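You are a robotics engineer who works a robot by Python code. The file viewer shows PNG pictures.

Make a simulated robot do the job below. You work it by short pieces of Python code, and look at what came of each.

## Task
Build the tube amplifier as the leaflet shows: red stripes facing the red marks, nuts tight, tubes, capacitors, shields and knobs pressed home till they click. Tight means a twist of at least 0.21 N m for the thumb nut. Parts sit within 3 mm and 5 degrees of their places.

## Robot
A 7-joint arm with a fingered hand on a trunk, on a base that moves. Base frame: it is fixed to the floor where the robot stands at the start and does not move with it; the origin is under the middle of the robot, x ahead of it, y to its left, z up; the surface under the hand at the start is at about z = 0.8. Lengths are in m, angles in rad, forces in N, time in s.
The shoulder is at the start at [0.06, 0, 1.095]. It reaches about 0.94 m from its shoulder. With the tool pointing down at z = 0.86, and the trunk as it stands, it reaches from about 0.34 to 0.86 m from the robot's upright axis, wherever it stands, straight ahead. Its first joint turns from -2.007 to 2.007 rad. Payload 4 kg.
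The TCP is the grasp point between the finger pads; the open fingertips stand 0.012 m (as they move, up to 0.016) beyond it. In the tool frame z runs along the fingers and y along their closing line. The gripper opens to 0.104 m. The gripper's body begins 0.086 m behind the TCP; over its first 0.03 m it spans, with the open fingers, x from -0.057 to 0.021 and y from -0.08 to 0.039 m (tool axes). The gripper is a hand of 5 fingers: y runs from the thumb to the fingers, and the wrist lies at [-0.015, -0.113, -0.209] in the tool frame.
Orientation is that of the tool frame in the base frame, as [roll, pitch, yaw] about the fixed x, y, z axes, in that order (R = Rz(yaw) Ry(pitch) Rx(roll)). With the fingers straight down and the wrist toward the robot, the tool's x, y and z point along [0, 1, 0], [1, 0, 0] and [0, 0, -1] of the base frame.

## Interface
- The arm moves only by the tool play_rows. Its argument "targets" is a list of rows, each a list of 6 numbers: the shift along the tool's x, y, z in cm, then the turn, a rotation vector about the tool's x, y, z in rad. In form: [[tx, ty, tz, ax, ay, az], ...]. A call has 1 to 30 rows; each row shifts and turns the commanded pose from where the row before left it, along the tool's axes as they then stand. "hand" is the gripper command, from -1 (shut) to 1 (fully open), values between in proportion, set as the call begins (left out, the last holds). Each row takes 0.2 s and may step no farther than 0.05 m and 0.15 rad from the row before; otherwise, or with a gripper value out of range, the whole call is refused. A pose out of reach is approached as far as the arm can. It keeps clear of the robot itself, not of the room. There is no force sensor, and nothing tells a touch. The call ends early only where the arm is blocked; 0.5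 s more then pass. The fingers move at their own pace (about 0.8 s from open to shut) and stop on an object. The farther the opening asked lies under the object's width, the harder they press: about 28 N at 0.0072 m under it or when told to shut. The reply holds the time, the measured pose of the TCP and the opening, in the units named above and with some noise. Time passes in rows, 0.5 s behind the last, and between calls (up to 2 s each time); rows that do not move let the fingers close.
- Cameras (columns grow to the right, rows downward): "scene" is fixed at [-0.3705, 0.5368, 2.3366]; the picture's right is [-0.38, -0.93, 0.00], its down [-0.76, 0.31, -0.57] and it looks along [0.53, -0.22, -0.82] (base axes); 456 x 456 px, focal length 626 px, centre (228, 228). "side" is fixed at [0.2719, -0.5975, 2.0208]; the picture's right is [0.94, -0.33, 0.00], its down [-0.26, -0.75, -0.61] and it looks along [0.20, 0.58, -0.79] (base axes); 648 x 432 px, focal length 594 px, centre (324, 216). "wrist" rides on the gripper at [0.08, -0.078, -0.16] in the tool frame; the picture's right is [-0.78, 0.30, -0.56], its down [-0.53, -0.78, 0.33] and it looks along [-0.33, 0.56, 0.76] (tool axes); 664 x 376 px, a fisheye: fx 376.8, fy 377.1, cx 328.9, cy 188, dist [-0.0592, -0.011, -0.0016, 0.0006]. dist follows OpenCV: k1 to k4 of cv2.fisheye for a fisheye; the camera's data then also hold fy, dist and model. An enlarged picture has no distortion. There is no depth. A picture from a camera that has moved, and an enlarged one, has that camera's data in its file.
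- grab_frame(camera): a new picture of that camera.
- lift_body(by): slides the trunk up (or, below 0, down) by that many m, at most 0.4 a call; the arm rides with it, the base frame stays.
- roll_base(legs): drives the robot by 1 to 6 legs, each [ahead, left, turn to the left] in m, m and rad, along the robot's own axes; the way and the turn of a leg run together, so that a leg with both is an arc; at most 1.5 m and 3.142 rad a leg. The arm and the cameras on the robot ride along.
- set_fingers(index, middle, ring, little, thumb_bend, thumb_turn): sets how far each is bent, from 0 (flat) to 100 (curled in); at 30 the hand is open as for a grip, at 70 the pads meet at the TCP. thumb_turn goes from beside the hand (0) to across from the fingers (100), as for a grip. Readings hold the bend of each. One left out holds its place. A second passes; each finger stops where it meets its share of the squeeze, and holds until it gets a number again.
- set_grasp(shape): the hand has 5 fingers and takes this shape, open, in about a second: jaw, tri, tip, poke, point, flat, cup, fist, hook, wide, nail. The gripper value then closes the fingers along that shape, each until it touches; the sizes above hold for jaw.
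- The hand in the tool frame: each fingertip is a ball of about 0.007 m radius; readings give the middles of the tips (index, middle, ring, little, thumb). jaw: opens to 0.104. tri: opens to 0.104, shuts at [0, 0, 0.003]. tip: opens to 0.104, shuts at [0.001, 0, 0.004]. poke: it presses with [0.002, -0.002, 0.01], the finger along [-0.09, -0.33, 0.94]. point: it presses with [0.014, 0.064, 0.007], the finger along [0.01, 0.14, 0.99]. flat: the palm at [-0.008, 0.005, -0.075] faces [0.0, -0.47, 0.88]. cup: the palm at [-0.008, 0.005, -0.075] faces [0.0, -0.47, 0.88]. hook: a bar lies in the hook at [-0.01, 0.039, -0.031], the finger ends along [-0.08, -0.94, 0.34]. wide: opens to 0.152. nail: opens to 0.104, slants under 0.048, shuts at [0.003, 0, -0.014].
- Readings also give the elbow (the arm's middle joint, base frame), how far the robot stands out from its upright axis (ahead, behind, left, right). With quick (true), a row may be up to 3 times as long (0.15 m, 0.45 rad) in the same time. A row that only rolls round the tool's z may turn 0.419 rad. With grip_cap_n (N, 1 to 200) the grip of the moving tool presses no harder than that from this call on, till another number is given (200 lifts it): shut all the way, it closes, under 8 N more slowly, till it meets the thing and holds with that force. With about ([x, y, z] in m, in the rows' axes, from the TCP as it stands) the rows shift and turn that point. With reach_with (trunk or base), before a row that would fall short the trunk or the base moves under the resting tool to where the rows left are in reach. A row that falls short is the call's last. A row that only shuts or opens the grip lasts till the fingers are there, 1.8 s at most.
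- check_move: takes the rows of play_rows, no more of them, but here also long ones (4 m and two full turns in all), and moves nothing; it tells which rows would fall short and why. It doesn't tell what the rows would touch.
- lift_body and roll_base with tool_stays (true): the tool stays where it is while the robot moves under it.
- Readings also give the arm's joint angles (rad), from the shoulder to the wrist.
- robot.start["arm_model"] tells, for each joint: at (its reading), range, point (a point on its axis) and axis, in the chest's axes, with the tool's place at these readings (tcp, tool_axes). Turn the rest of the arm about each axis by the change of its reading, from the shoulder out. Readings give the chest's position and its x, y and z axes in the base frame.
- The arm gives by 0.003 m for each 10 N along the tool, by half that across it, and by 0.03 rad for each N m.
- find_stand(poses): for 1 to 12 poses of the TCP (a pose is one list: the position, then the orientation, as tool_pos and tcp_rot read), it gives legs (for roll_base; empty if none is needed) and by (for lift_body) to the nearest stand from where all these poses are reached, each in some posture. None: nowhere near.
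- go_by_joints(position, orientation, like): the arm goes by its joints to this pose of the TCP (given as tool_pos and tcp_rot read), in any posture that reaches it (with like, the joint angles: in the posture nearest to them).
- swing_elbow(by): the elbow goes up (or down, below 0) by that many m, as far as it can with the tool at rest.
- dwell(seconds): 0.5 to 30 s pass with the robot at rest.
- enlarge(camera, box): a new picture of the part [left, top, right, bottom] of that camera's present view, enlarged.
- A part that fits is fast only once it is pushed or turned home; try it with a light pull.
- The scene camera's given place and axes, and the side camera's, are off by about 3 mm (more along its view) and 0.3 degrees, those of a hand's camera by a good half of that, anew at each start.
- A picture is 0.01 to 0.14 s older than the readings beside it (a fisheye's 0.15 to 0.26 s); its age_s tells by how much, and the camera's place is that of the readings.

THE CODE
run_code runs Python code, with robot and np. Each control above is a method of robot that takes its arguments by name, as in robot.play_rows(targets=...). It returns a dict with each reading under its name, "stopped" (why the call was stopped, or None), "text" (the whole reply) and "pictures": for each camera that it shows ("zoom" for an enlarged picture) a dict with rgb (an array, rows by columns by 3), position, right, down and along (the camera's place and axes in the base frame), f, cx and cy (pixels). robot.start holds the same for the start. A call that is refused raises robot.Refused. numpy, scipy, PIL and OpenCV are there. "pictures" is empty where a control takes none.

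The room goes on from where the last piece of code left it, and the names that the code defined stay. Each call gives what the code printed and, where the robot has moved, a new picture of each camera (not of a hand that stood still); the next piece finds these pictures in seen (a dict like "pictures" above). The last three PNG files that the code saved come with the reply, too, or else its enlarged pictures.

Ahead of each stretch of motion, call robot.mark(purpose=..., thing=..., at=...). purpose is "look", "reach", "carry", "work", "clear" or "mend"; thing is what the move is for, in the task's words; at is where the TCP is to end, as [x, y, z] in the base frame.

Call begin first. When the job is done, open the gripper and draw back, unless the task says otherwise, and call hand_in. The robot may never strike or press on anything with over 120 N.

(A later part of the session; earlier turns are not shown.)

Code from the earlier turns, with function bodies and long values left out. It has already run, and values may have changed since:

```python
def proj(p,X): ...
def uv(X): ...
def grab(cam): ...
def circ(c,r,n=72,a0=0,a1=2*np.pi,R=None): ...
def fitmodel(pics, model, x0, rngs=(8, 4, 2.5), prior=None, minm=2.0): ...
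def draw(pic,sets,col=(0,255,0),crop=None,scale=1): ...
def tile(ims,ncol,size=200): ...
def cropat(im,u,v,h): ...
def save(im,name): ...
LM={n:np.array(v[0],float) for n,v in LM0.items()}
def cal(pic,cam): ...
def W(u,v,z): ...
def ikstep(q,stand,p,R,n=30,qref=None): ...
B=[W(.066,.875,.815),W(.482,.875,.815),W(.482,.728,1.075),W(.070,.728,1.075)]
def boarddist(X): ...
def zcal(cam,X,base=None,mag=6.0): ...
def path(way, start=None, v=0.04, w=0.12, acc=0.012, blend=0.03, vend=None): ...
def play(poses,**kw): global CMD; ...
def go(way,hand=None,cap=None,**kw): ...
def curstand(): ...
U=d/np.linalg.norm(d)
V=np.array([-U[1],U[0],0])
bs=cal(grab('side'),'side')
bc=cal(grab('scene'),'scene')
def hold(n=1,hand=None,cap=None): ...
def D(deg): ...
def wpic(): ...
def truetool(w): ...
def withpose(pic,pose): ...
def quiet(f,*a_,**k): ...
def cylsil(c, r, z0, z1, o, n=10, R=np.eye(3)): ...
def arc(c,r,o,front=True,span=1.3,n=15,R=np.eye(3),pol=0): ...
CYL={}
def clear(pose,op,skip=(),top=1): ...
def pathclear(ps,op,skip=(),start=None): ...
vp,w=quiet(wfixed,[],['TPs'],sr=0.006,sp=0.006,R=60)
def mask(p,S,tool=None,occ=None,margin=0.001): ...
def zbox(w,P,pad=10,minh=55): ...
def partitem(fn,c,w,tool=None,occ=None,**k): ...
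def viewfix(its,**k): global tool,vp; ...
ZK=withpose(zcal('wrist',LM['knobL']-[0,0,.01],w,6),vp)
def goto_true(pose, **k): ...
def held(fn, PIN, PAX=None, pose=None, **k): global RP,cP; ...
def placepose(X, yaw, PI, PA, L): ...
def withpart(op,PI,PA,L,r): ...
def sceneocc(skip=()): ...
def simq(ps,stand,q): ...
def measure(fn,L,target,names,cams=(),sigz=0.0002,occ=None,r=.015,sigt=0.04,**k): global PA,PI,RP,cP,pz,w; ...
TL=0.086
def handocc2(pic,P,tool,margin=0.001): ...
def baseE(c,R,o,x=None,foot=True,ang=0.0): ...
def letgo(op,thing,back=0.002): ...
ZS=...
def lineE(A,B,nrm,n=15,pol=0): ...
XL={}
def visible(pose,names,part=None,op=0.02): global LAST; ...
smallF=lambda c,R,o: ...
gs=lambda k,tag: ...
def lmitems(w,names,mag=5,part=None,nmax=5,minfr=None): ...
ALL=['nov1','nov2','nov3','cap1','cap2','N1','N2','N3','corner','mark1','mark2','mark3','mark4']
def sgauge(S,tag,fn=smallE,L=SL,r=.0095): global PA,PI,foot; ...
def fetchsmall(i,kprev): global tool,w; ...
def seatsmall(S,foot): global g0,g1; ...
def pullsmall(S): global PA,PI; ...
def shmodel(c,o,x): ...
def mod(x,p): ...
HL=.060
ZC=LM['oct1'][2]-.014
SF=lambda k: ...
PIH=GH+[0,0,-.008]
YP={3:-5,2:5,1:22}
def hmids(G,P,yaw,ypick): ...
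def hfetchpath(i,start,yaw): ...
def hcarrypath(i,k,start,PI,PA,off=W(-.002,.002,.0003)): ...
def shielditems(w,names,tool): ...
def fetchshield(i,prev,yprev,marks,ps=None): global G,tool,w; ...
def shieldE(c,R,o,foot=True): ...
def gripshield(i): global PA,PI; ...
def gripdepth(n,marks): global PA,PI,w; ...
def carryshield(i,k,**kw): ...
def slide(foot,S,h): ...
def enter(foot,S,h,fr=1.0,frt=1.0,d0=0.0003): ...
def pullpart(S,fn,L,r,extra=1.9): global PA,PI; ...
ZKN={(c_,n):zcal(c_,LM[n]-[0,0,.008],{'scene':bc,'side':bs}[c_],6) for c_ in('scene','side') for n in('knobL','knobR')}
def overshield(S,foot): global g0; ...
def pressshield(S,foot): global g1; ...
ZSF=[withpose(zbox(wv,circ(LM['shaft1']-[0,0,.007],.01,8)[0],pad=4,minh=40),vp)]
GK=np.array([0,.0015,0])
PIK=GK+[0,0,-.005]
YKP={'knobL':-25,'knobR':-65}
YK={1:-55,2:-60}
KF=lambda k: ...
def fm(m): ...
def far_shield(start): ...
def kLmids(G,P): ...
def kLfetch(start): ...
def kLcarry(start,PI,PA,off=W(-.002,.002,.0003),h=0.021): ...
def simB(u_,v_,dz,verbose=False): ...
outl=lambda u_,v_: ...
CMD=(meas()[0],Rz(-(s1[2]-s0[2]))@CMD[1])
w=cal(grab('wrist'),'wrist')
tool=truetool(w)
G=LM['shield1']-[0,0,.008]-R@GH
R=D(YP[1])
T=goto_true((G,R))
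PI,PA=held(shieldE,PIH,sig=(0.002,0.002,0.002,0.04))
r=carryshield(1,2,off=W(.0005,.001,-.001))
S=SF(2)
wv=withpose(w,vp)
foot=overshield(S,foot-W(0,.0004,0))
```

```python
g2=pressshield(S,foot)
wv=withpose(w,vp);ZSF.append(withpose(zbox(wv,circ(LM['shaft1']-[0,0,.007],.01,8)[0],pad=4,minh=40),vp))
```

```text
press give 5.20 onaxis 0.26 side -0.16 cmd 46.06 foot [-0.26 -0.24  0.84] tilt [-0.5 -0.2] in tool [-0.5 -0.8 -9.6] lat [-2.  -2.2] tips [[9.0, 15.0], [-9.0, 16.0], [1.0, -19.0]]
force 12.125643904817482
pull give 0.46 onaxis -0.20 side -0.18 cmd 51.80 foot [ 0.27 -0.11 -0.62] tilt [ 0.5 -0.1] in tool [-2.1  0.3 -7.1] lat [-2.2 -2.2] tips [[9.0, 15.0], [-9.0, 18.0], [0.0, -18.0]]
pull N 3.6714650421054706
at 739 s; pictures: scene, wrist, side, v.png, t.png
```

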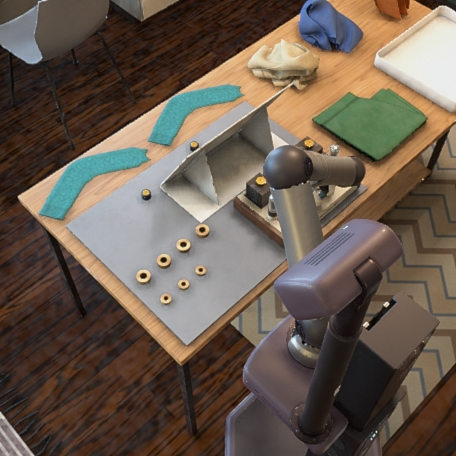

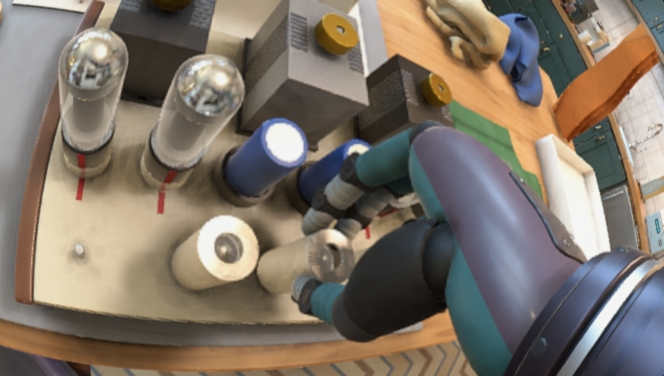

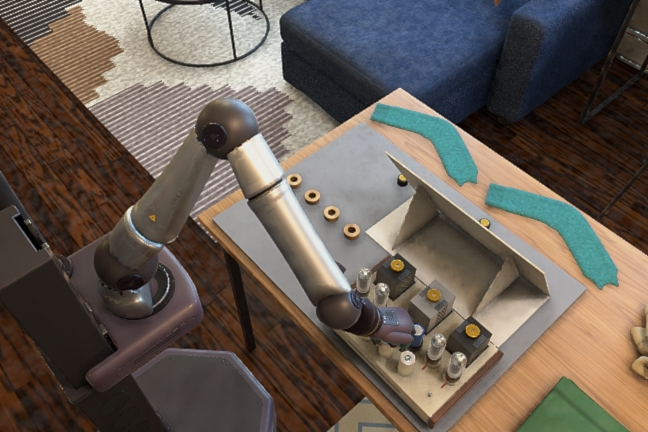

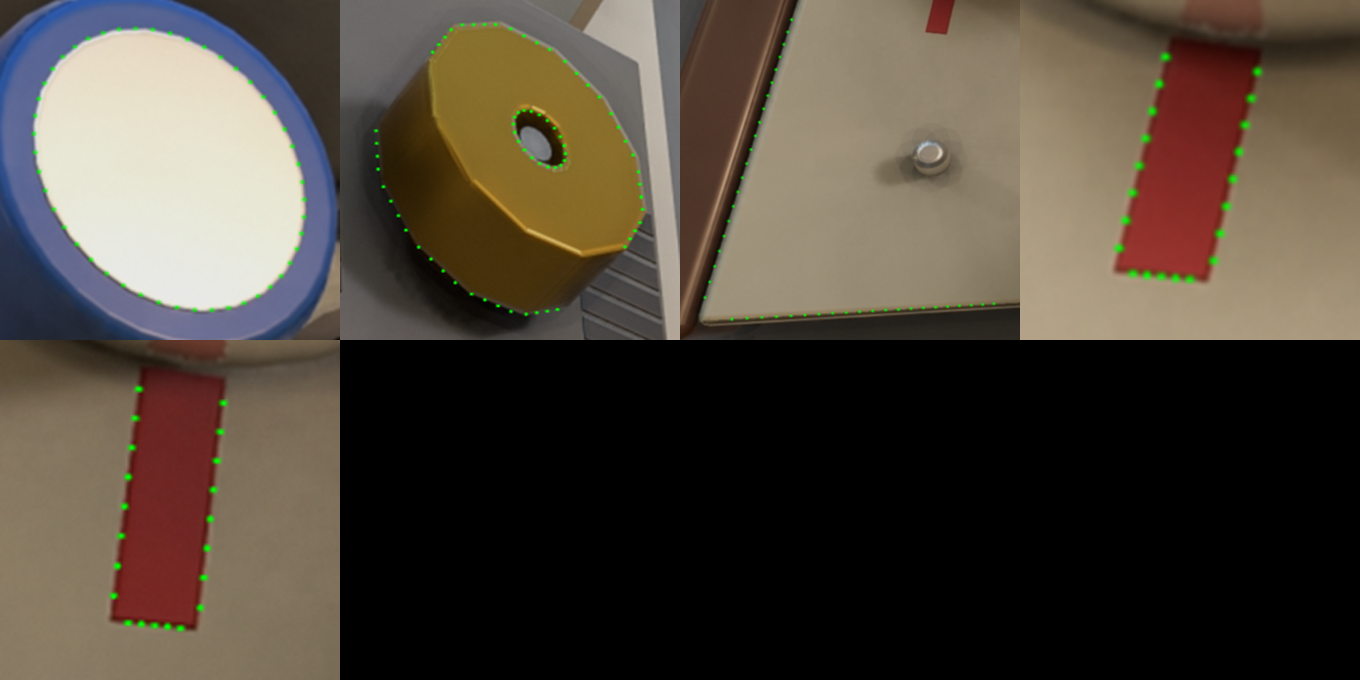

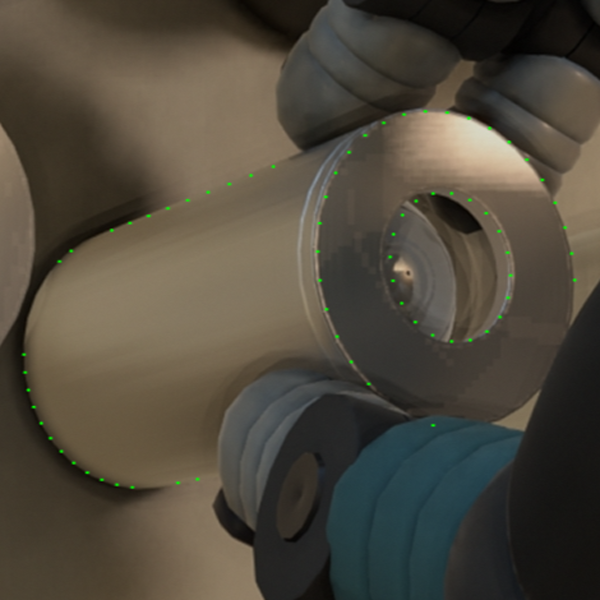

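```python
letgo(0.037,'shield',back=0.001)
g3=sgauge(S,'free',shieldE,HL,.0145);CYL['n2']=(SF(2)+[0,0,HL],.0146,0)
def shaftE(c,o,x=(.002,.003)):
    return [(*circ(c,x[0],16),0)]+cylsil(c,x[1],ZC-c[2]+.001,-.002,o,4)+arc(np.r_[c[:2],ZC],x[1],o,span=1.2,n=7)
pics=[ZS[0]]+ZSF
x0=np.r_[LM['shaft1'],.002,.003];mod=lambda x,p:shaftE(x[:3],p['position'],x[3:])[:1]
x,e=fitmodel(pics,mod,x0,(6,3,2),prior=lambda y:(y-x0)/.002);print((uv(x[:3])-uv(LM['shaft1']))*1000,x[3:]*1000,e)
ims=[cropat(draw(p,[np.vstack([s_[0] for s_ in shaftE(x[:3],p['position'],x[3:])])]),*proj(p,x[:3]-[0,0,.005]),70) for p in pics]
ims+=[cropat(z['rgb'],*proj(z,LM[n]-[0,0,.008]),70 if c_!='wrist' else 130) for (c_,n),z in ZKN.items()]
print(type(ZK));ims+=[z['rgb'] for z in (ZK if isinstance(ZK,list) else [ZK])]
save(tile(ims,5,380),'z.png')
```

```text
free give 1.77 onaxis -0.23 side -0.06 cmd 50.80 foot [ 0.22 -0.   -0.61] tilt [ 0.7 -0.2] in tool [-2.5 -0.2 -6.8] lat [-2.4 -1.5] tips [[9.0, 25.0], [-9.0, 26.0], [0.0, -27.0]]
[-0.059  -0.0431  0.2299] [2.0524 3.    ] 0.33644310580615
<class 'dict'>
at 740 s; pictures: scene, wrist, side, v.png, t.png, z.png
```

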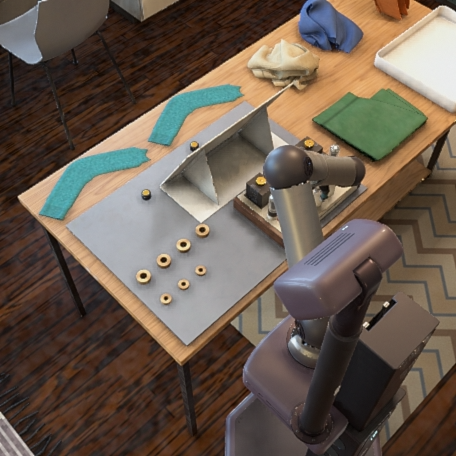

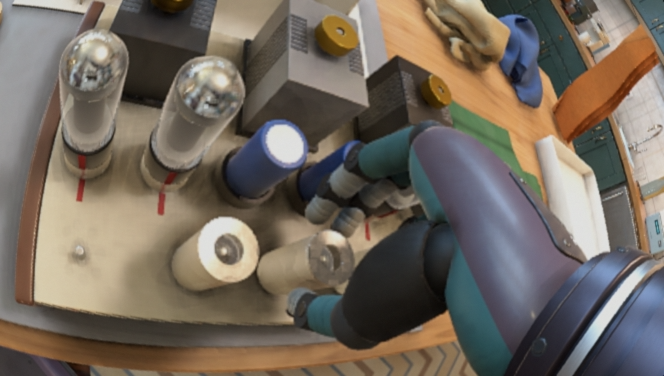

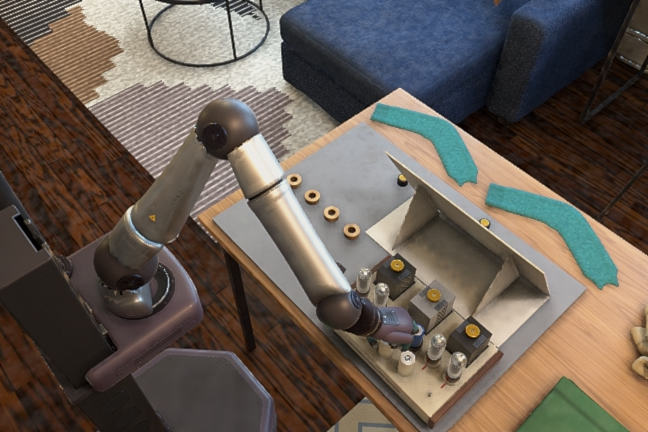

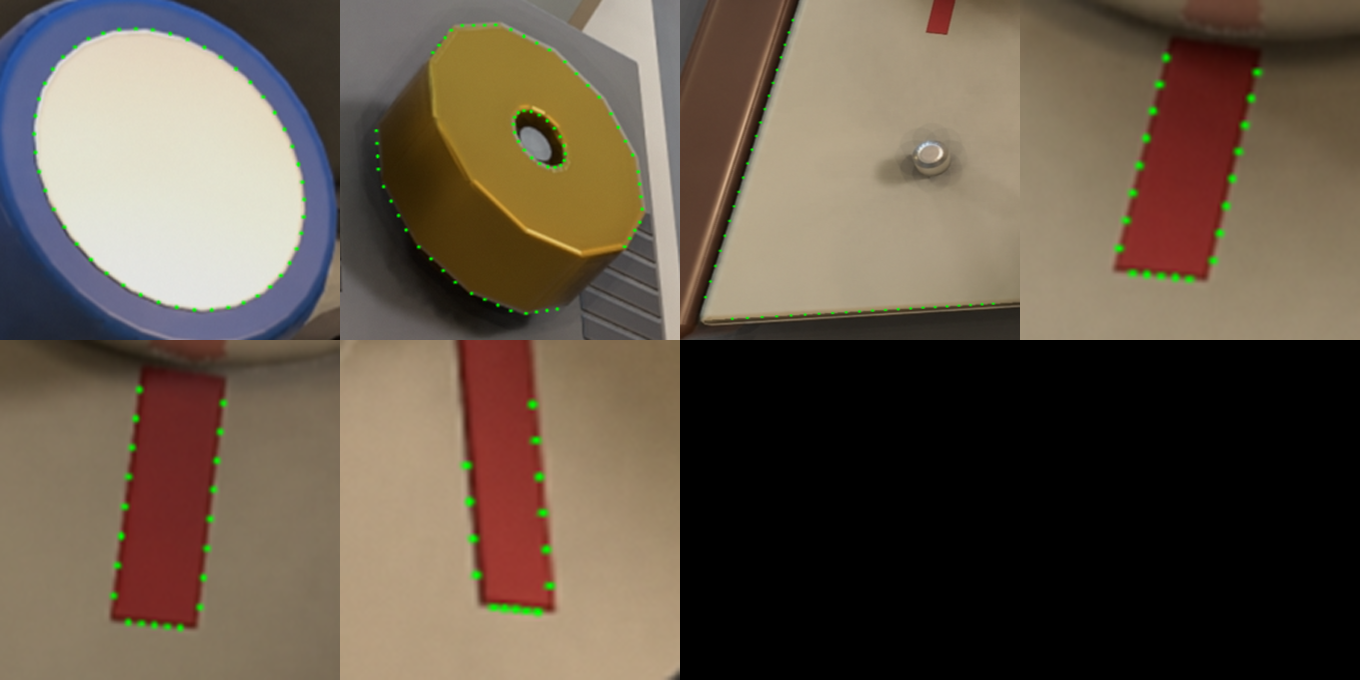

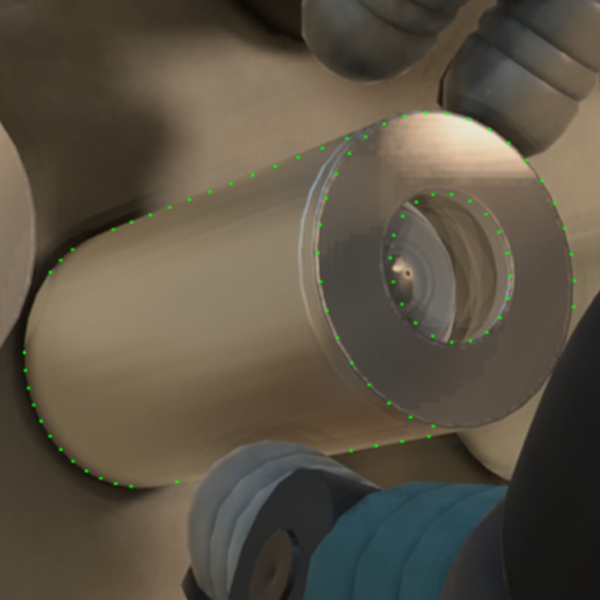

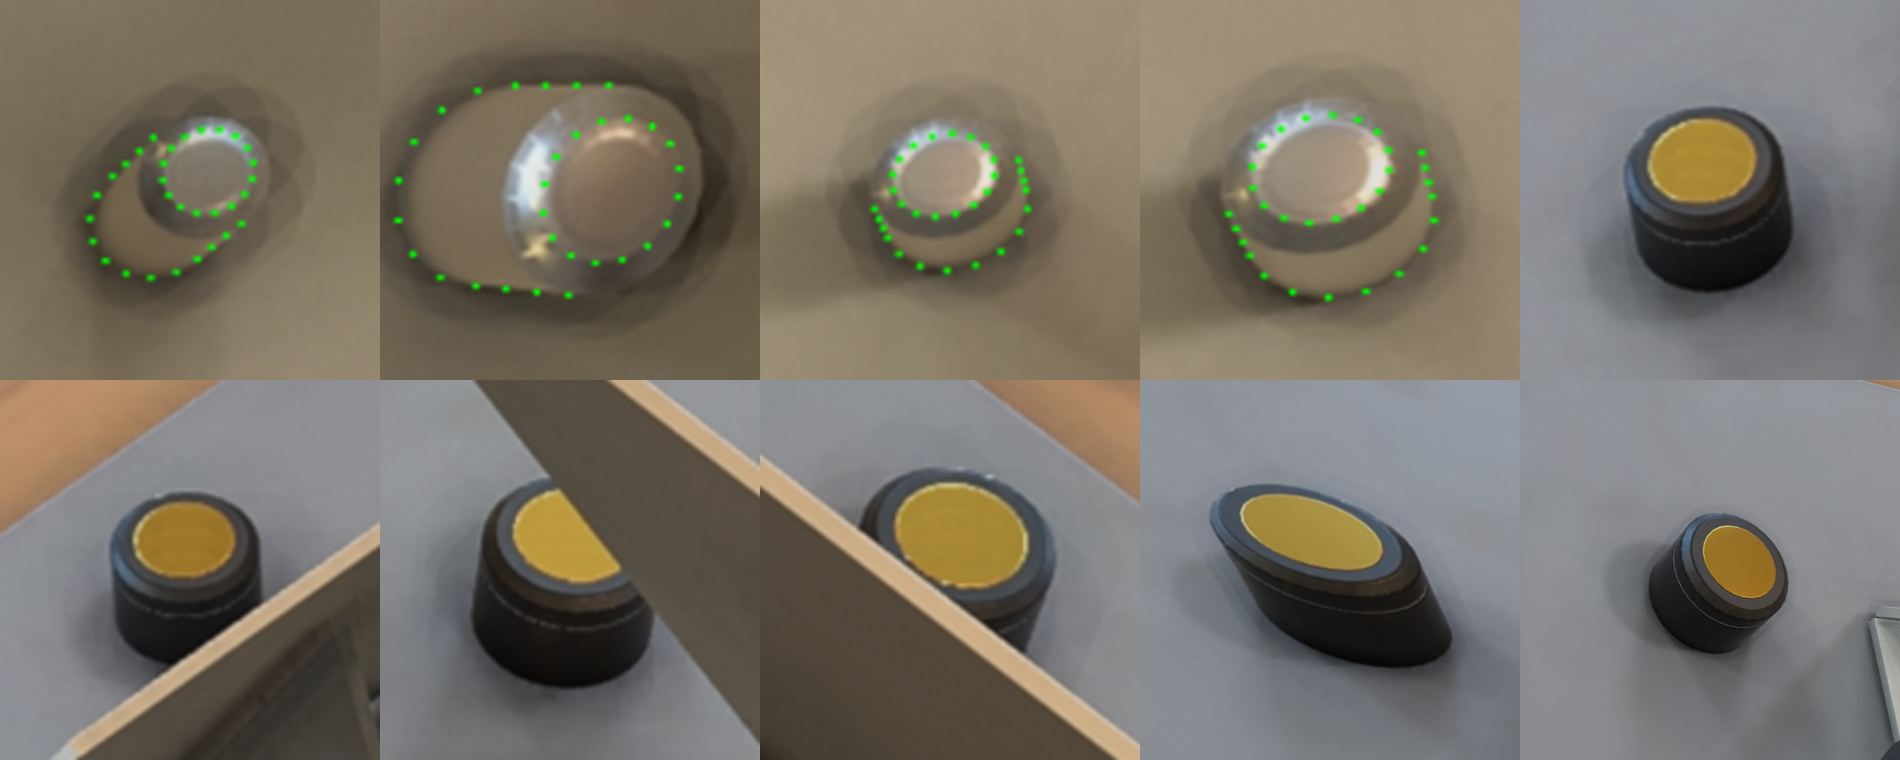

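```python
def kmodel(c,o,x):
    rd,zd,rb=x;return [(*circ(c+[0,0,zd],rd,32),1)]+cylsil(c,rb,.002,.015,o,5)+arc(c,rb,o,span=1.3,n=19,pol=-1)
pics=[ZKN[('scene','knobL')],ZKN[('side','knobL')],ZKN[('scene','knobR')],ZKN[('side','knobR')]];pics=[dict(p,j=j//2) for j,p in enumerate(pics)]
def boardocc(o,P):
    nb=np.cross(B[1]-B[0],B[3]-B[0]);nb/=np.linalg.norm(nb);t=((B[0]-o)@nb)/((P-o)@nb);X=o+t[:,None]*(P-o);return (t>0)&(t<1)&(boarddist(X)<0.008)
x0=np.r_[LM['knobL'][:2],LM['knobR'][:2],.0099,.0206,.015]
keep={id(p):[~boardocc(p['position'],s_[0]) for s_ in kmodel(np.r_[x0[2*p['j']:2*p['j']+2],.81],p['position'],x0[4:])] for p in pics}
def mod(x,p): return [(s_[0][k_],s_[1][k_],s_[2][k_],s_[3]) for s_,k_ in zip(kmodel(np.r_[x[2*p['j']:2*p['j']+2],.81],p['position'],x[4:]),keep[id(p)]) if k_.sum()>1]
x,e=fitmodel(pics,mod,x0,(5,3,2),prior=lambda y:(y-x0)/.002);print(uv(np.r_[x[:2],0])*1000,uv(np.r_[x[2:4],0])*1000,x[4:]*1000,e)
KL=0.0205
for n,c_ in(('knobL',x[:2]),('knobR',x[2:4])): LM[n]=np.r_[c_,.81+KL];CYL[n]=(LM[n],.015,0)
def knobE(c,R,o,foot=True):
    f=c-R[:,2]*KL;return [(*circ(c,.0099,32,R=R),1)]+cylsil(f,.01495,.002,.016,o,6,R)+arc(f,.01495,o,span=1.3,n=21,R=R,pol=-1)
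R=D(YKP['knobL']);G=LM['knobL']-[0,0,.005]-R@GK;Gc=G-W(0,0.002,0.003);sp=uv(CMD[0])
A_=[(CMD[0]+[0,0,0.055],CMD[1],0.02),(W(sp[0]-0.05,0.465,0.99),CMD[1]),(W(0.15,0.485,0.99),R),(W(-0.035,0.66,0.95),R),(Gc+W(-0.035,-0.02,0.075),R),(Gc+W(-0.004,0,0.042),R),(Gc+[0,0,0.023],R,0.02)]
ps=path(A_,v=0.04,w=0.11,acc=0.008,blend=0.04);pc=pathclear(ps,.037,('n2',));q,m=simq(ps,curstand(),np.array(LAST['joint angles']));print(len(ps),pc,fm(m),q.round(2))
assert pc[0][0]>3 and m['err']<1 and m['mg']>0.12 and m['clr']>0.03
robot.mark(purpose='reach',thing='knob',at=[float(x) for x in G]);r=play(ps+[ps[-1]]*3)
w=cal(grab('wrist'),'wrist');tool=truetool(w)
viewfix([partitem(knobE,LM['knobL'],w,tool)]);print((uv(tool[0])-uv(G))*1000)
```

```text
[ 12.7177 879.5804   0.    ] [252.6917 923.5372   0.    ] [10.1885 20.6253 14.9791] 0.19094220683686158
25 [(2.5, 'cap2', 'index', 0), (6.2, 'knobL', 'index', 24), (28.7, 'board', 'palm', 18), (28.7, 'o1', 'index', 7)] {'err': 0.09, 'clr': 0.04, 'j6': 0.25, 'dq': 0.18, 'mg': 0.41} [-0.37  1.34 -0.99  1.    1.08  0.6  -0.06]
Traceback (most recent call last):
  File "code266", line 17, in <module>
    assert pc[0][0]>3 and m['err']<1 and m['mg']>0.12 and m['clr']>0.03
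           ^^^^^^^^^^^^^^^^^^^^^^^^^^^^^^^^^^^^^^^^^^^^^^^^^^^^^^^^^^^^
AssertionError
at 740 s; pictures: none, as the robot has not moved
```

```python
pc=pathclear(ps[2:],.037,(),start=ps[1]);print(pc,[clear((CMD[0]+W(-.0024,-.0015,0.0018+z),CMD[1]),.037,('n2',))[0] for z in(0,.005,.01,.02)]);assert pc[0][0]>2.5
robot.mark(purpose='reach',thing='knob',at=[float(x) for x in G]);r=play(ps+[ps[-1]]*3)
w=cal(grab('wrist'),'wrist');tool=truetool(w)
viewfix([partitem(knobE,LM['knobL'],w,tool)]);print((uv(tool[0])-uv(G))*1000)
```

```text
[(6.2, 'knobL', 'index', 22), (8.9, 'n2', 'thumb', 0), (28.7, 'board', 'palm', 16), (28.7, 'o1', 'index', 5)] [(4.4, 'cap2', 'middle'), (6.6, 'cap2', 'middle'), (9.8, 'cap2', 'middle'), (16.3, 'cap2', 'middle')]
clock: 746.9 | stopped: None | gripper_width: 0.0372 | bend: [56.0, 56.0, 95.0, 96.0, 56.0, 100.0] | joint angles: [-0.372, 1.312, -0.976, 1.023, 1.049, 0.586, -0.052]
  uvz [0.0111 0.8765 0.8503] err mm [-0.2  1.   4.8] mrad [-0.1 -1.6 -5.7] rows 28
  view fix mm [ 1.9 -0.  -1.7] mrad [ 0.2 -1.5  0.1] res 0.29
  tool vs cmd uvz [-1.   1.   2.9] mrad [ 1.4 -3.  -6. ]  reading vs cmd [-1.   0.2  4.8]
[-1.0106 -1.0274 22.8893]
at 747 s; pictures: scene, wrist, side, v.png
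```

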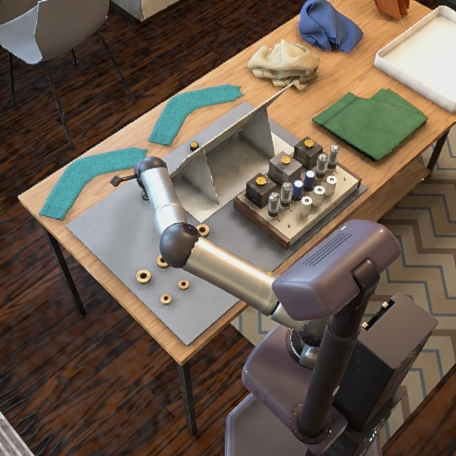

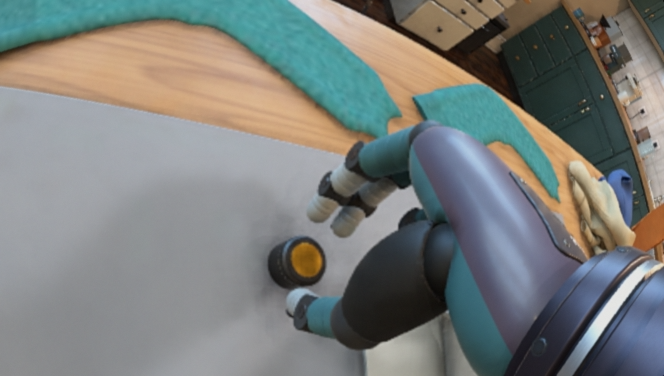

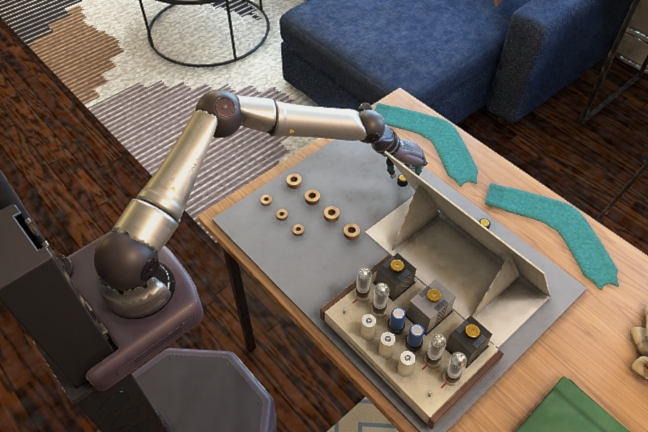

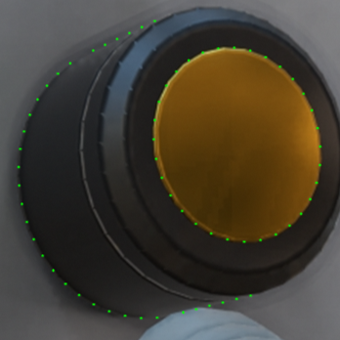

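```python
ZKW=[withpose(zbox(withpose(w,vp),circ(LM['knobL']-[0,0,.01],.02,8)[0],pad=4,minh=40),vp)]
def gripknob(n,R):
    global PI,PA
    G=LM[n]-[0,0,.005]-R@GK;assert np.linalg.norm(tool[0]-G-[0,0,.023])<0.006
    T=goto_true((G,R));print(clear((G,R),.037,(n,),3));quiet(go,[(T[0]+[0,0,0.016],T[1]),T],v=0.012,acc=0.006,blend=0.005)
    r=hold(3,hand=-0.70);print(r['fingertips'])
    PI,PA=held(knobE,PIK,sig=(0.002,0.002,0.0001,0.04))
gripknob('knobL',R)
print(quiet(held,knobE,PI,PA,sig=(0.003,0.003,0.004,0.04))[0]*1000)
PI,PA=held(knobE,np.r_[PI[:2],-.005],PA,sig=(0.002,0.002,0.0001,0.04))
```

```text
[(3.7, 'mat', 'index'), (15.5, 'board', 'little'), (157.2, 'bh3', 'thumb')]
clock: 750.0 | stopped: None | gripper_width: 0.0235 | bend: [62.0, 61.0, 100.0, 100.0, 61.0, 100.0] | joint angles: [-0.356, 1.344, -0.944, 1.009, 1.058, 0.552, -0.068]
  uvz [0.0116 0.8769 0.8271] err mm [-0.9  1.2  4.5] mrad [ 0.5 -2.3 -1.7] rows 3
[[0.0085, 0.0195, 0.0027], [-0.0099, 0.0199, 0.0027], [-0.0252, -0.0067, -0.0642], [-0.0358, -0.0068, -0.0685], [-0.0002, -0.0164, 0.0024]]
  in tool [ 0.65  2.43 -5.49] axis in tool deg [0.47 1.16] res 0.22
[ 0.674   2.4347 -5.4715]
  in tool [ 0.61  2.54 -5.25] axis in tool deg [0.4  1.01] res 0.18
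at 750 s; pictures: scene, wrist, side, t.png
```

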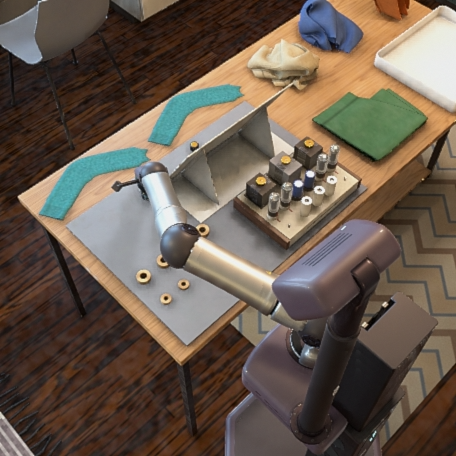

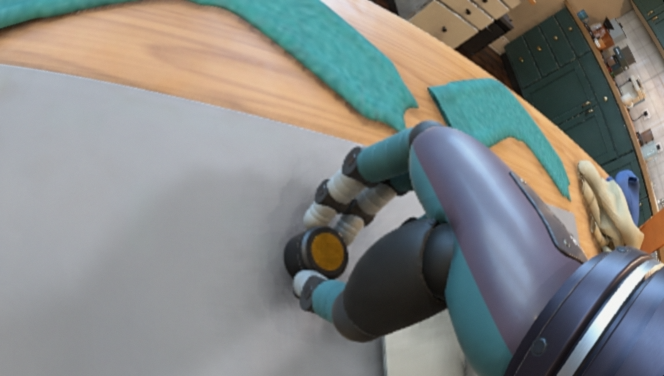

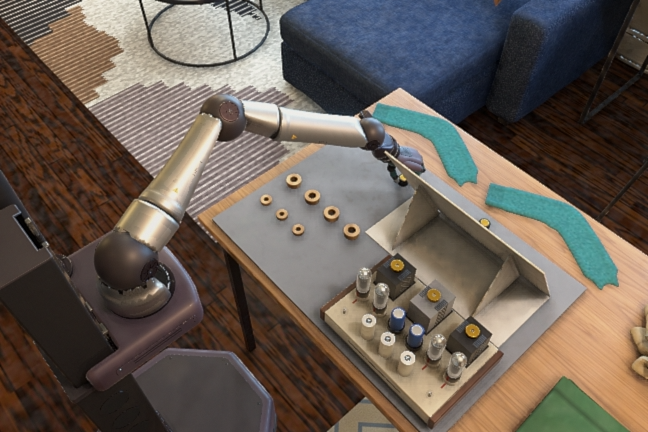

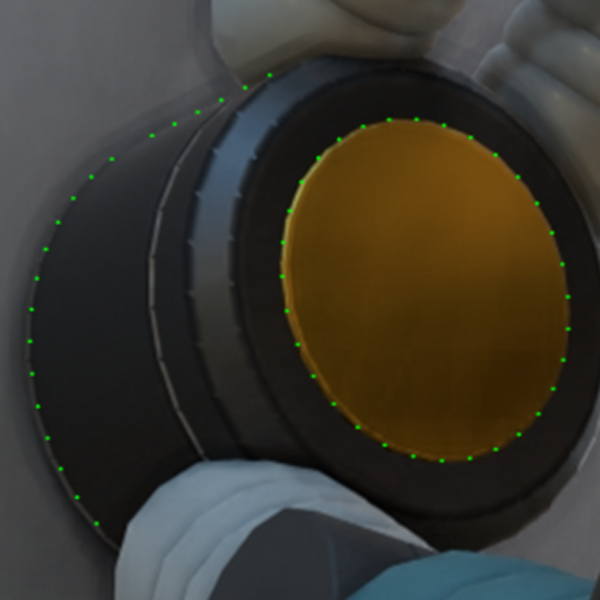

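```python
CYL.pop('knobL')
for yk in(-55,-50,-45):
    YK[1]=yk;P,ps=kLcarry(CMD,PI,PA,off=W(-.0015,-.001,.001));ps2=ps+[(P-[0,0,z],ps[-1][1]) for z in(.007,.014,.021,.026)]
    HP=withpart(.026,PI,PA,KL+.002,.015);print(yk,len(ps),pathclear(ps,HP,('mat','chassis')),clear((P+W(-.0015,-.001,.001)-[0,0,.021],ps[-1][1]),.037,(),4))
    q=np.array(LAST['joint angles'])
    for i,(p,R_) in enumerate(ps2):
        q1,e=ikstep(q,curstand(),p,R_,12)
        if yk==-55 or i>len(ps)-2: print('  ',i,uv(p).round(3),q1.round(2),round(np.abs(q1-q).max(),2),clear((p,R_),HP,('mat','chassis'))[0])
        q=q1
```

```text
-55 22 [(10.5, 'n1', 'middle', 21), (11.0, 'o2', 'index', 21), (14.2, 'board', 'little', 0), (16.7, 'o1', 'index', 19)] [(3.2, 'chassis', 'thumb'), (8.5, 'o2', 'index'), (8.9, 'n1', 'middle'), (16.3, 'o1', 'index')]
   0 [0.013 0.877 0.829] [-0.35  1.36 -0.95  0.98  1.05  0.57 -0.06] 0.03 (16.0, 'board', 'little')
   1 [0.011 0.877 0.843] [-0.36  1.33 -0.96  0.99  1.04  0.59 -0.05] 0.02 (21.7, 'board', 'little')
   2 [0.003 0.872 0.858] [-0.39  1.3  -0.97  1.02  1.03  0.6  -0.05] 0.03 (29.7, 'board', 'little')
   3 [-0.012  0.862  0.876] [-0.44  1.26 -0.99  1.09  1.02  0.6  -0.04] 0.06 (38.8, 'board', 'little')
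   4 [-0.023  0.839  0.893] [-0.51  1.19 -1.    1.2   1.02  0.58 -0.08] 0.12 (39.9, 'board', 'little')
   5 [-0.026  0.802  0.905] [-0.58  1.09 -0.99  1.38  1.03  0.53 -0.16] 0.17 (33.4, 'board', 'little')
   6 [-0.029  0.765  0.918] [-0.65  0.99 -0.99  1.54  1.04  0.48 -0.23] 0.16 (28.9, 'board', 'palm')
   7 [-0.032  0.727  0.93 ] [-0.72  0.89 -1.01  1.68  1.04  0.43 -0.28] 0.14 (38.8, 'board', 'palm')
   8 [-0.031  0.69   0.941] [-0.79  0.8  -1.04  1.81  1.02  0.39 -0.31] 0.13 (56.3, 'board', 'palm')
   9 [-0.018  0.655  0.948] [-0.85  0.73 -1.09  1.92  1.01  0.36 -0.32] 0.11 (74.0, 'board', 'palm')
   10 [0.004 0.622 0.952] [-0.89  0.68 -1.16  2.02  1.    0.33 -0.31] 0.1 (89.5, 'board', 'palm')
   11 [0.026 0.59  0.956] [-0.93  0.63 -1.23  2.11  0.98  0.31 -0.31] 0.09 (106.6, 'board', 'index')
   12 [0.048 0.557 0.959] [-0.97  0.59 -1.31  2.19  0.96  0.29 -0.31] 0.09 (107.1, 'o1', 'little')
   13 [0.071 0.525 0.963] [-1.    0.54 -1.4   2.27  0.94  0.27 -0.31] 0.09 (90.2, 'o1', 'middle')
   14 [0.101 0.501 0.961] [-0.94  0.49 -1.41  2.31  0.94  0.23 -0.36] 0.06 (62.3, 'o1', 'middle')
   15 [0.136 0.485 0.954] [-0.75  0.41 -1.3   2.32  0.96  0.15 -0.45] 0.19 (37.2, 'o1', 'middle')
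   16 [0.169 0.469 0.948] [-0.49  0.34 -1.12  2.32  0.98  0.08 -0.55] 0.26 (22.8, 'o1', 'index')
   17 [0.193 0.463 0.939] [-0.15  0.3  -0.83  2.3   1.01 -0.   -0.63] 0.34 (21.5, 'o1', 'index')
   18 [0.206 0.469 0.924] [ 0.21  0.32 -0.46  2.27  0.96 -0.08 -0.63] 0.37 (17.1, 'o1', 'index')
   19 [0.212 0.472 0.912] [ 0.37  0.35 -0.29  2.26  0.87 -0.13 -0.56] 0.17 (14.0, 'o2', 'index')
   20 [0.214 0.473 0.901] [ 0.47  0.38 -0.19  2.26  0.8  -0.18 -0.5 ] 0.1 (11.7, 'o2', 'index')
   21 [0.215 0.474 0.894] [ 0.51  0.4  -0.15  2.25  0.76 -0.2  -0.47] 0.04 (10.5, 'n1', 'middle')
   22 [0.215 0.474 0.887] [ 0.55  0.42 -0.1   2.25  0.73 -0.23 -0.44] 0.04 (10.1, 'n1', 'middle')
   23 [0.215 0.474 0.88 ] [ 0.58  0.45 -0.07  2.25  0.7  -0.25 -0.41] 0.03 (10.1, 'n1', 'middle')
   24 [0.215 0.474 0.873] [ 0.6   0.47 -0.04  2.25  0.67 -0.28 -0.38] 0.03 (10.1, 'n1', 'middle')
   25 [0.215 0.474 0.868] [ 0.62  0.48 -0.02  2.25  0.65 -0.29 -0.37] 0.02 (10.1, 'n1', 'middle')
-50 22 [(10.5, 'o2', 'index', 21), (13.5, 'o1', 'index', 19), (14.2, 'board', 'little', 0)] [(3.2, 'chassis', 'thumb'), (8.2, 'o2', 'index'), (11.6, 'n1', 'ring'), (13.6, 'o1', 'index')]
   21 [0.215 0.474 0.894] [ 0.73  0.4   0.06  2.26  0.66 -0.21 -0.51] 0.03 (10.5, 'o2', 'index')
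   22 [0.215 0.474 0.887] [ 0.76  0.42  0.09  2.26  0.64 -0.24 -0.49] 0.03 (10.5, 'o2', 'index')
   23 [0.215 0.474 0.88 ] [ 0.78  0.45  0.12  2.26  0.61 -0.26 -0.47] 0.03 (10.5, 'o2', 'index')
   24 [0.215 0.474 0.873] [ 0.8   0.47  0.14  2.26  0.59 -0.29 -0.46] 0.02 (9.8, 'n1', 'ring')
   25 [0.215 0.474 0.868] [ 0.81  0.49  0.15  2.26  0.57 -0.31 -0.44] 0.02 (9.1, 'n1', 'ring')
-45 22 [(10.3, 'o1', 'index', 19), (11.0, 'o2', 'index', 21), (14.2, 'board', 'little', 0)] [(3.2, 'chassis', 'thumb'), (8.6, 'o2', 'index'), (10.5, 'n1', 'ring'), (10.6, 'o1', 'index')]
   21 [0.215 0.474 0.894] [ 0.98  0.41  0.29  2.26  0.63 -0.22 -0.63] 0.03 (11.0, 'o2', 'index')
   22 [0.215 0.474 0.887] [ 1.    0.44  0.31  2.26  0.61 -0.25 -0.62] 0.03 (10.7, 'n1', 'ring')
   23 [0.215 0.474 0.88 ] [ 1.01  0.46  0.33  2.26  0.59 -0.27 -0.61] 0.03 (9.6, 'n1', 'ring')
   24 [0.215 0.474 0.873] [ 1.02  0.49  0.35  2.26  0.57 -0.3  -0.59] 0.03 (8.8, 'n1', 'ring')
   25 [0.215 0.474 0.868] [ 1.03  0.51  0.35  2.26  0.56 -0.32 -0.59] 0.02 (8.1, 'n1', 'ring')
at 750 s; pictures: none, as the robot has not moved
```

```python
YK[1]=-54;P,Rp=placepose(KF(1)+[0,0,.021],YK[1],PI,PA,KL);P=P-W(-.0015,-.001,.001);p,R=CMD
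C_=[(p+W(-0.002,0,0.025),R,0.016),(p+W(-0.04,-0.02,0.065),R),(W(-0.04,0.68,0.945),D(-25)),(W(0.095,0.50,0.96),D(-45)),(P+W(-0.025,-0.016,0.048),Rp,0.02),(P+W(-0.003,-0.003,0.022),Rp,0.011),(P,Rp,0.011)]
ps=path(C_,v=0.04,w=0.11,acc=0.008,blend=0.035);pc=pathclear(ps,withpart(.026,PI,PA,KL+.002,.015),('mat','chassis'));q,m=simq(ps,curstand(),np.array(LAST['joint angles']));print(len(ps),pc,fm(m),q.round(2))
assert pc[0][0]>8 and m['err']<1 and m['dq']<0.27 and len(ps)<=27
robot.mark(purpose='carry',thing='knob',at=[float(x) for x in P-[0,0,.021]]);r=play(ps+[ps[-1]]*3)
S=KF(1);foot=measure(knobE,KL,S,ALL,r=.015,sigz=0.0001)
pf=[zcal(c_,S+[0,0,.02],{'scene':bc,'side':bs}[c_],6) for c_ in('scene','side')]
save(tile([cropat(draw(p,[np.vstack([s_[0] for s_ in knobE(cP,RP,p['position'])+shaftE(LM['shaft1'],p['position'])])],scale=3),*(3*proj(p,S+[0,0,.02])),300) for p in pf],2,700),'z.png')
```

```text
27 [(10.6, 'o2', 'index', 26), (14.2, 'board', 'little', 0), (16.8, 'o1', 'index', 24)] {'err': 0.08, 'clr': 0.04, 'j6': 0.0, 'dq': 0.2, 'mg': 0.32} [ 0.54  0.4  -0.12  2.25  0.72 -0.2  -0.45]
clock: 757.0 | stopped: None | gripper_width: 0.0231 | bend: [61.0, 61.0, 100.0, 100.0, 62.0, 100.0] | joint angles: [0.529, 0.382, -0.134, 2.271, 0.73, -0.199, -0.452]
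  uvz [0.2123 0.474  0.8977] err mm [-0.9  2.4  3.4] mrad [ 3.  -2.9 -4.6] rows 30
  view fix mm [-1.6  0.1 -1.3] mrad [ 0.9 -3.4  0.1] res 0.24
  tool vs cmd uvz [-1.5 -1.4  1.8] mrad [ 1.3 -6.3 -3. ]  reading vs cmd [-2.6  0.1  3.4]
  foot rel target [ 0.3  -0.87 20.66] top [-0.27 -0.4  41.15] axis uv deg [-1.59  1.31] in tool [ 0.81  2.3  -4.14] [2.64 0.75] res 0.29
at 757 s; pictures: scene, wrist, side, v.png, t.png, z.png
```

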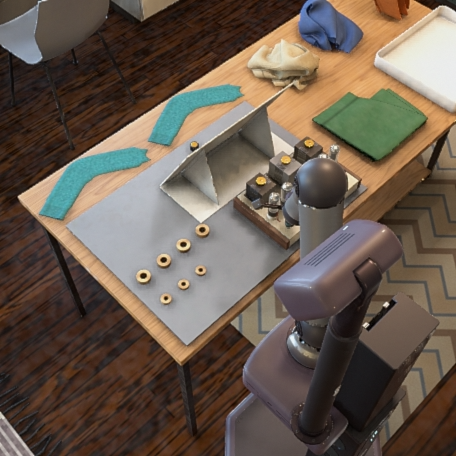

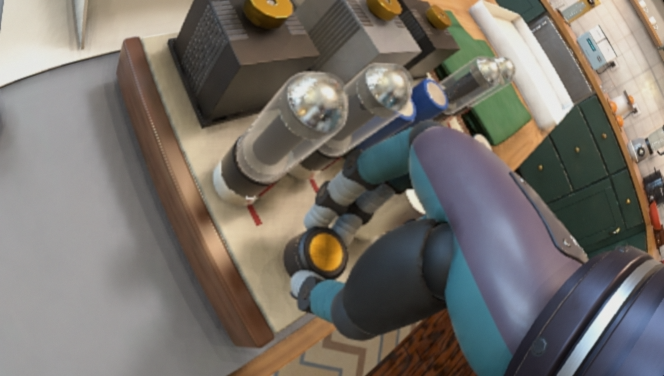

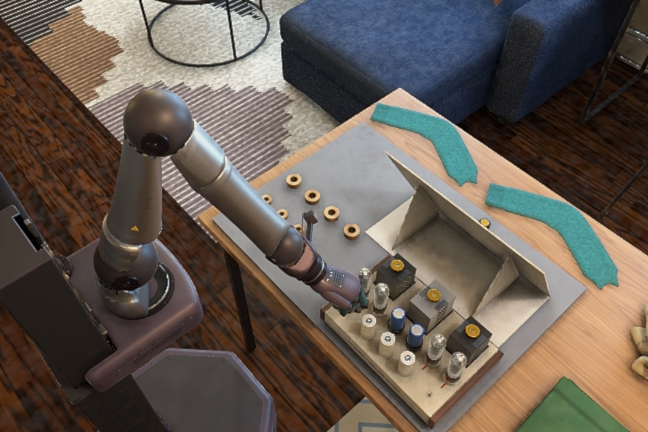

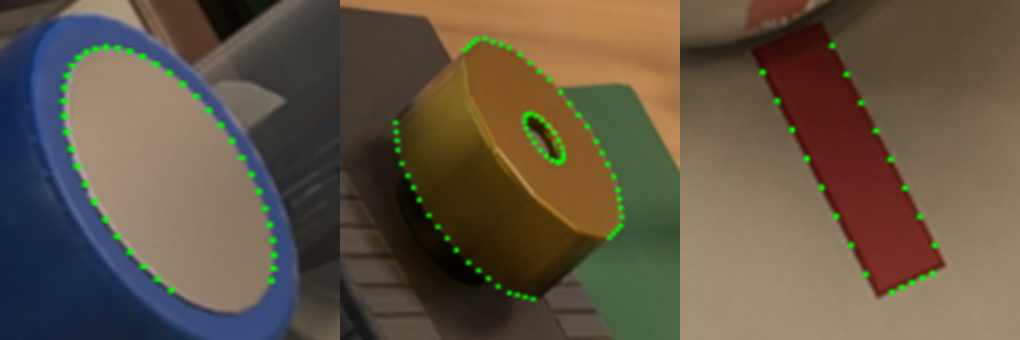

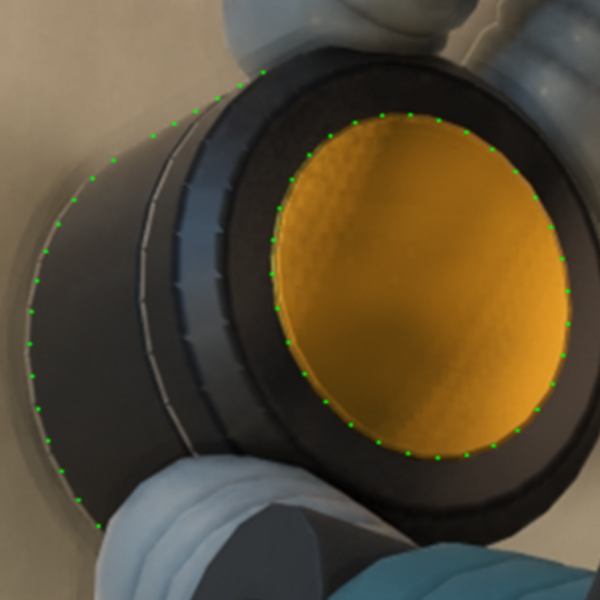

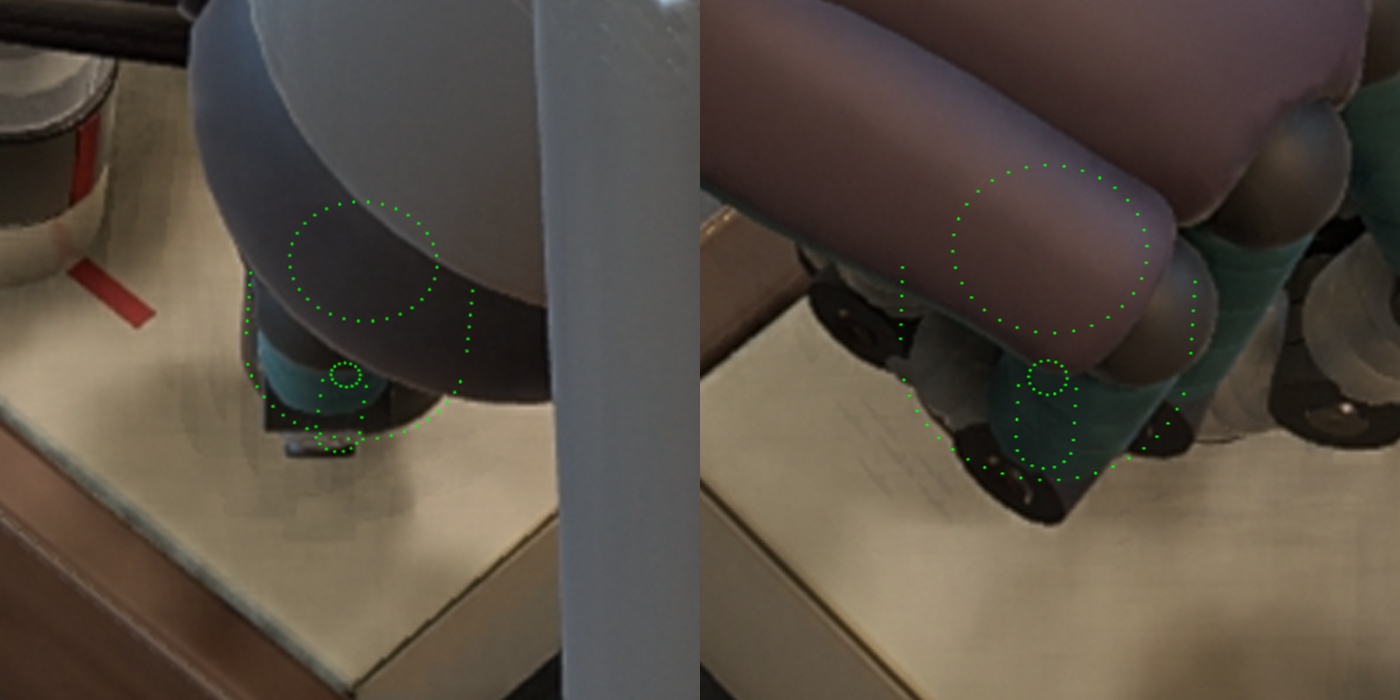

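```python
def kfull(c,R,o,x):
    rd,rb,zf,zs,zc1,rt,zt=x;u=R[:,2];f=c-u*KL
    return [(*circ(c,rd,32,R=R),1)]+cylsil(f,rb,.002,.013,o,6,R)+arc(f+u*zf,rb,o,span=1.3,n=21,R=R,pol=-1)+arc(f+u*zs,rb,o,span=1.2,n=21,R=R,pol=-1)+arc(f+u*zc1,rb,o,front=False,span=1.35,n=21,R=R,pol=-1)
p=ZKW[0];x0=np.array([.0099,.01495,0.0,.0142,.0178,.013,.02]);cK=LM['knobL']
ms_=[~handocc2(p,s_[0],truetool(p),.002) for s_ in kfull(cK,np.eye(3),p['position'],x0)]
ms_[1][:]=True
mod=lambda x,p:[(s_[0][k_],s_[1][k_],s_[2][k_],s_[3]) for s_,k_ in zip(kfull(cK+x[7:],np.eye(3),p['position'],x[:7]),ms_) if k_.sum()>1]
y0=np.r_[x0,0,0,0];x,e=fitmodel([p],mod,y0,(6,3,2),prior=lambda y:(y-y0)/np.array([.001,.00002,.001,.001,.001,.001,.001,.002,.002,.002]));print((x*1000).round(2),e);KX=x[:7]
ims=[cropat(draw(p,[np.vstack([s_[0] for s_ in mod(x,p)])]),*proj(p,cK-[0,0,.01]),230)]
knobE2=lambda c,R,o,foot=True:kfull(c,R,o,KX)
s_=XL['corner'][0];a_=s_[0][0];XL['edgeL']=[lineE(a_+V*.03,a_+V*.15,-U,31,1)]
def bigitem(k,w,tl):
    E=baseE(LM['oct%d'%k]+[0,0,TL],np.eye(3),w['position'],foot=True);occ=sceneocc(('o%d'%k,));m=mask(w,E,tl,occ,.003)
    if sum(len(s_[0]) for s_ in m)<35: return []
    p=zbox(w,np.vstack([s_[0] for s_ in m]));return [(p,mask(p,E,tl,occ,.003))]
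_lm2=lmitems
def lmitems(w,names,mag=5,part=None,nmax=5,minfr=None):
    out=_lm2(w,[n for n in names if n[:3]!='big'],mag,part,nmax)
    for n in names:
        if n[:3]=='big': out+=bigitem(int(n[3]),w,truetool(w))
    return out
ALLK=ALL+['edgeL','big1','big2']
PI=np.r_[PI[:2],-.0052];foot=measure(knobE2,KL,S,ALLK,r=.015,sigz=0.002)
save(tile(ims,1,700),'z.png')
```

```text
[ 9.98 14.95 -0.32 14.82 18.08 13.   20.    0.41 -0.51 -1.04] 0.2477786334959658
  view fix mm [-1.1  0.1 -1.9] mrad [-0.6 -3.5 -0.9] res 0.4
  tool vs cmd uvz [-1.1 -1.1  1.4] mrad [-0.3 -6.3 -4.1]  reading vs cmd [-2.6  0.1  3.4]
  foot rel target [ 1.07 -0.61 19.87] top [ 0.39 -0.17 40.35] axis uv deg [-1.88  1.22] in tool [ 0.57  2.53 -3.73] [2.67 0.51] res 0.36
at 757 s; pictures: v.png, t.png, z.png
```

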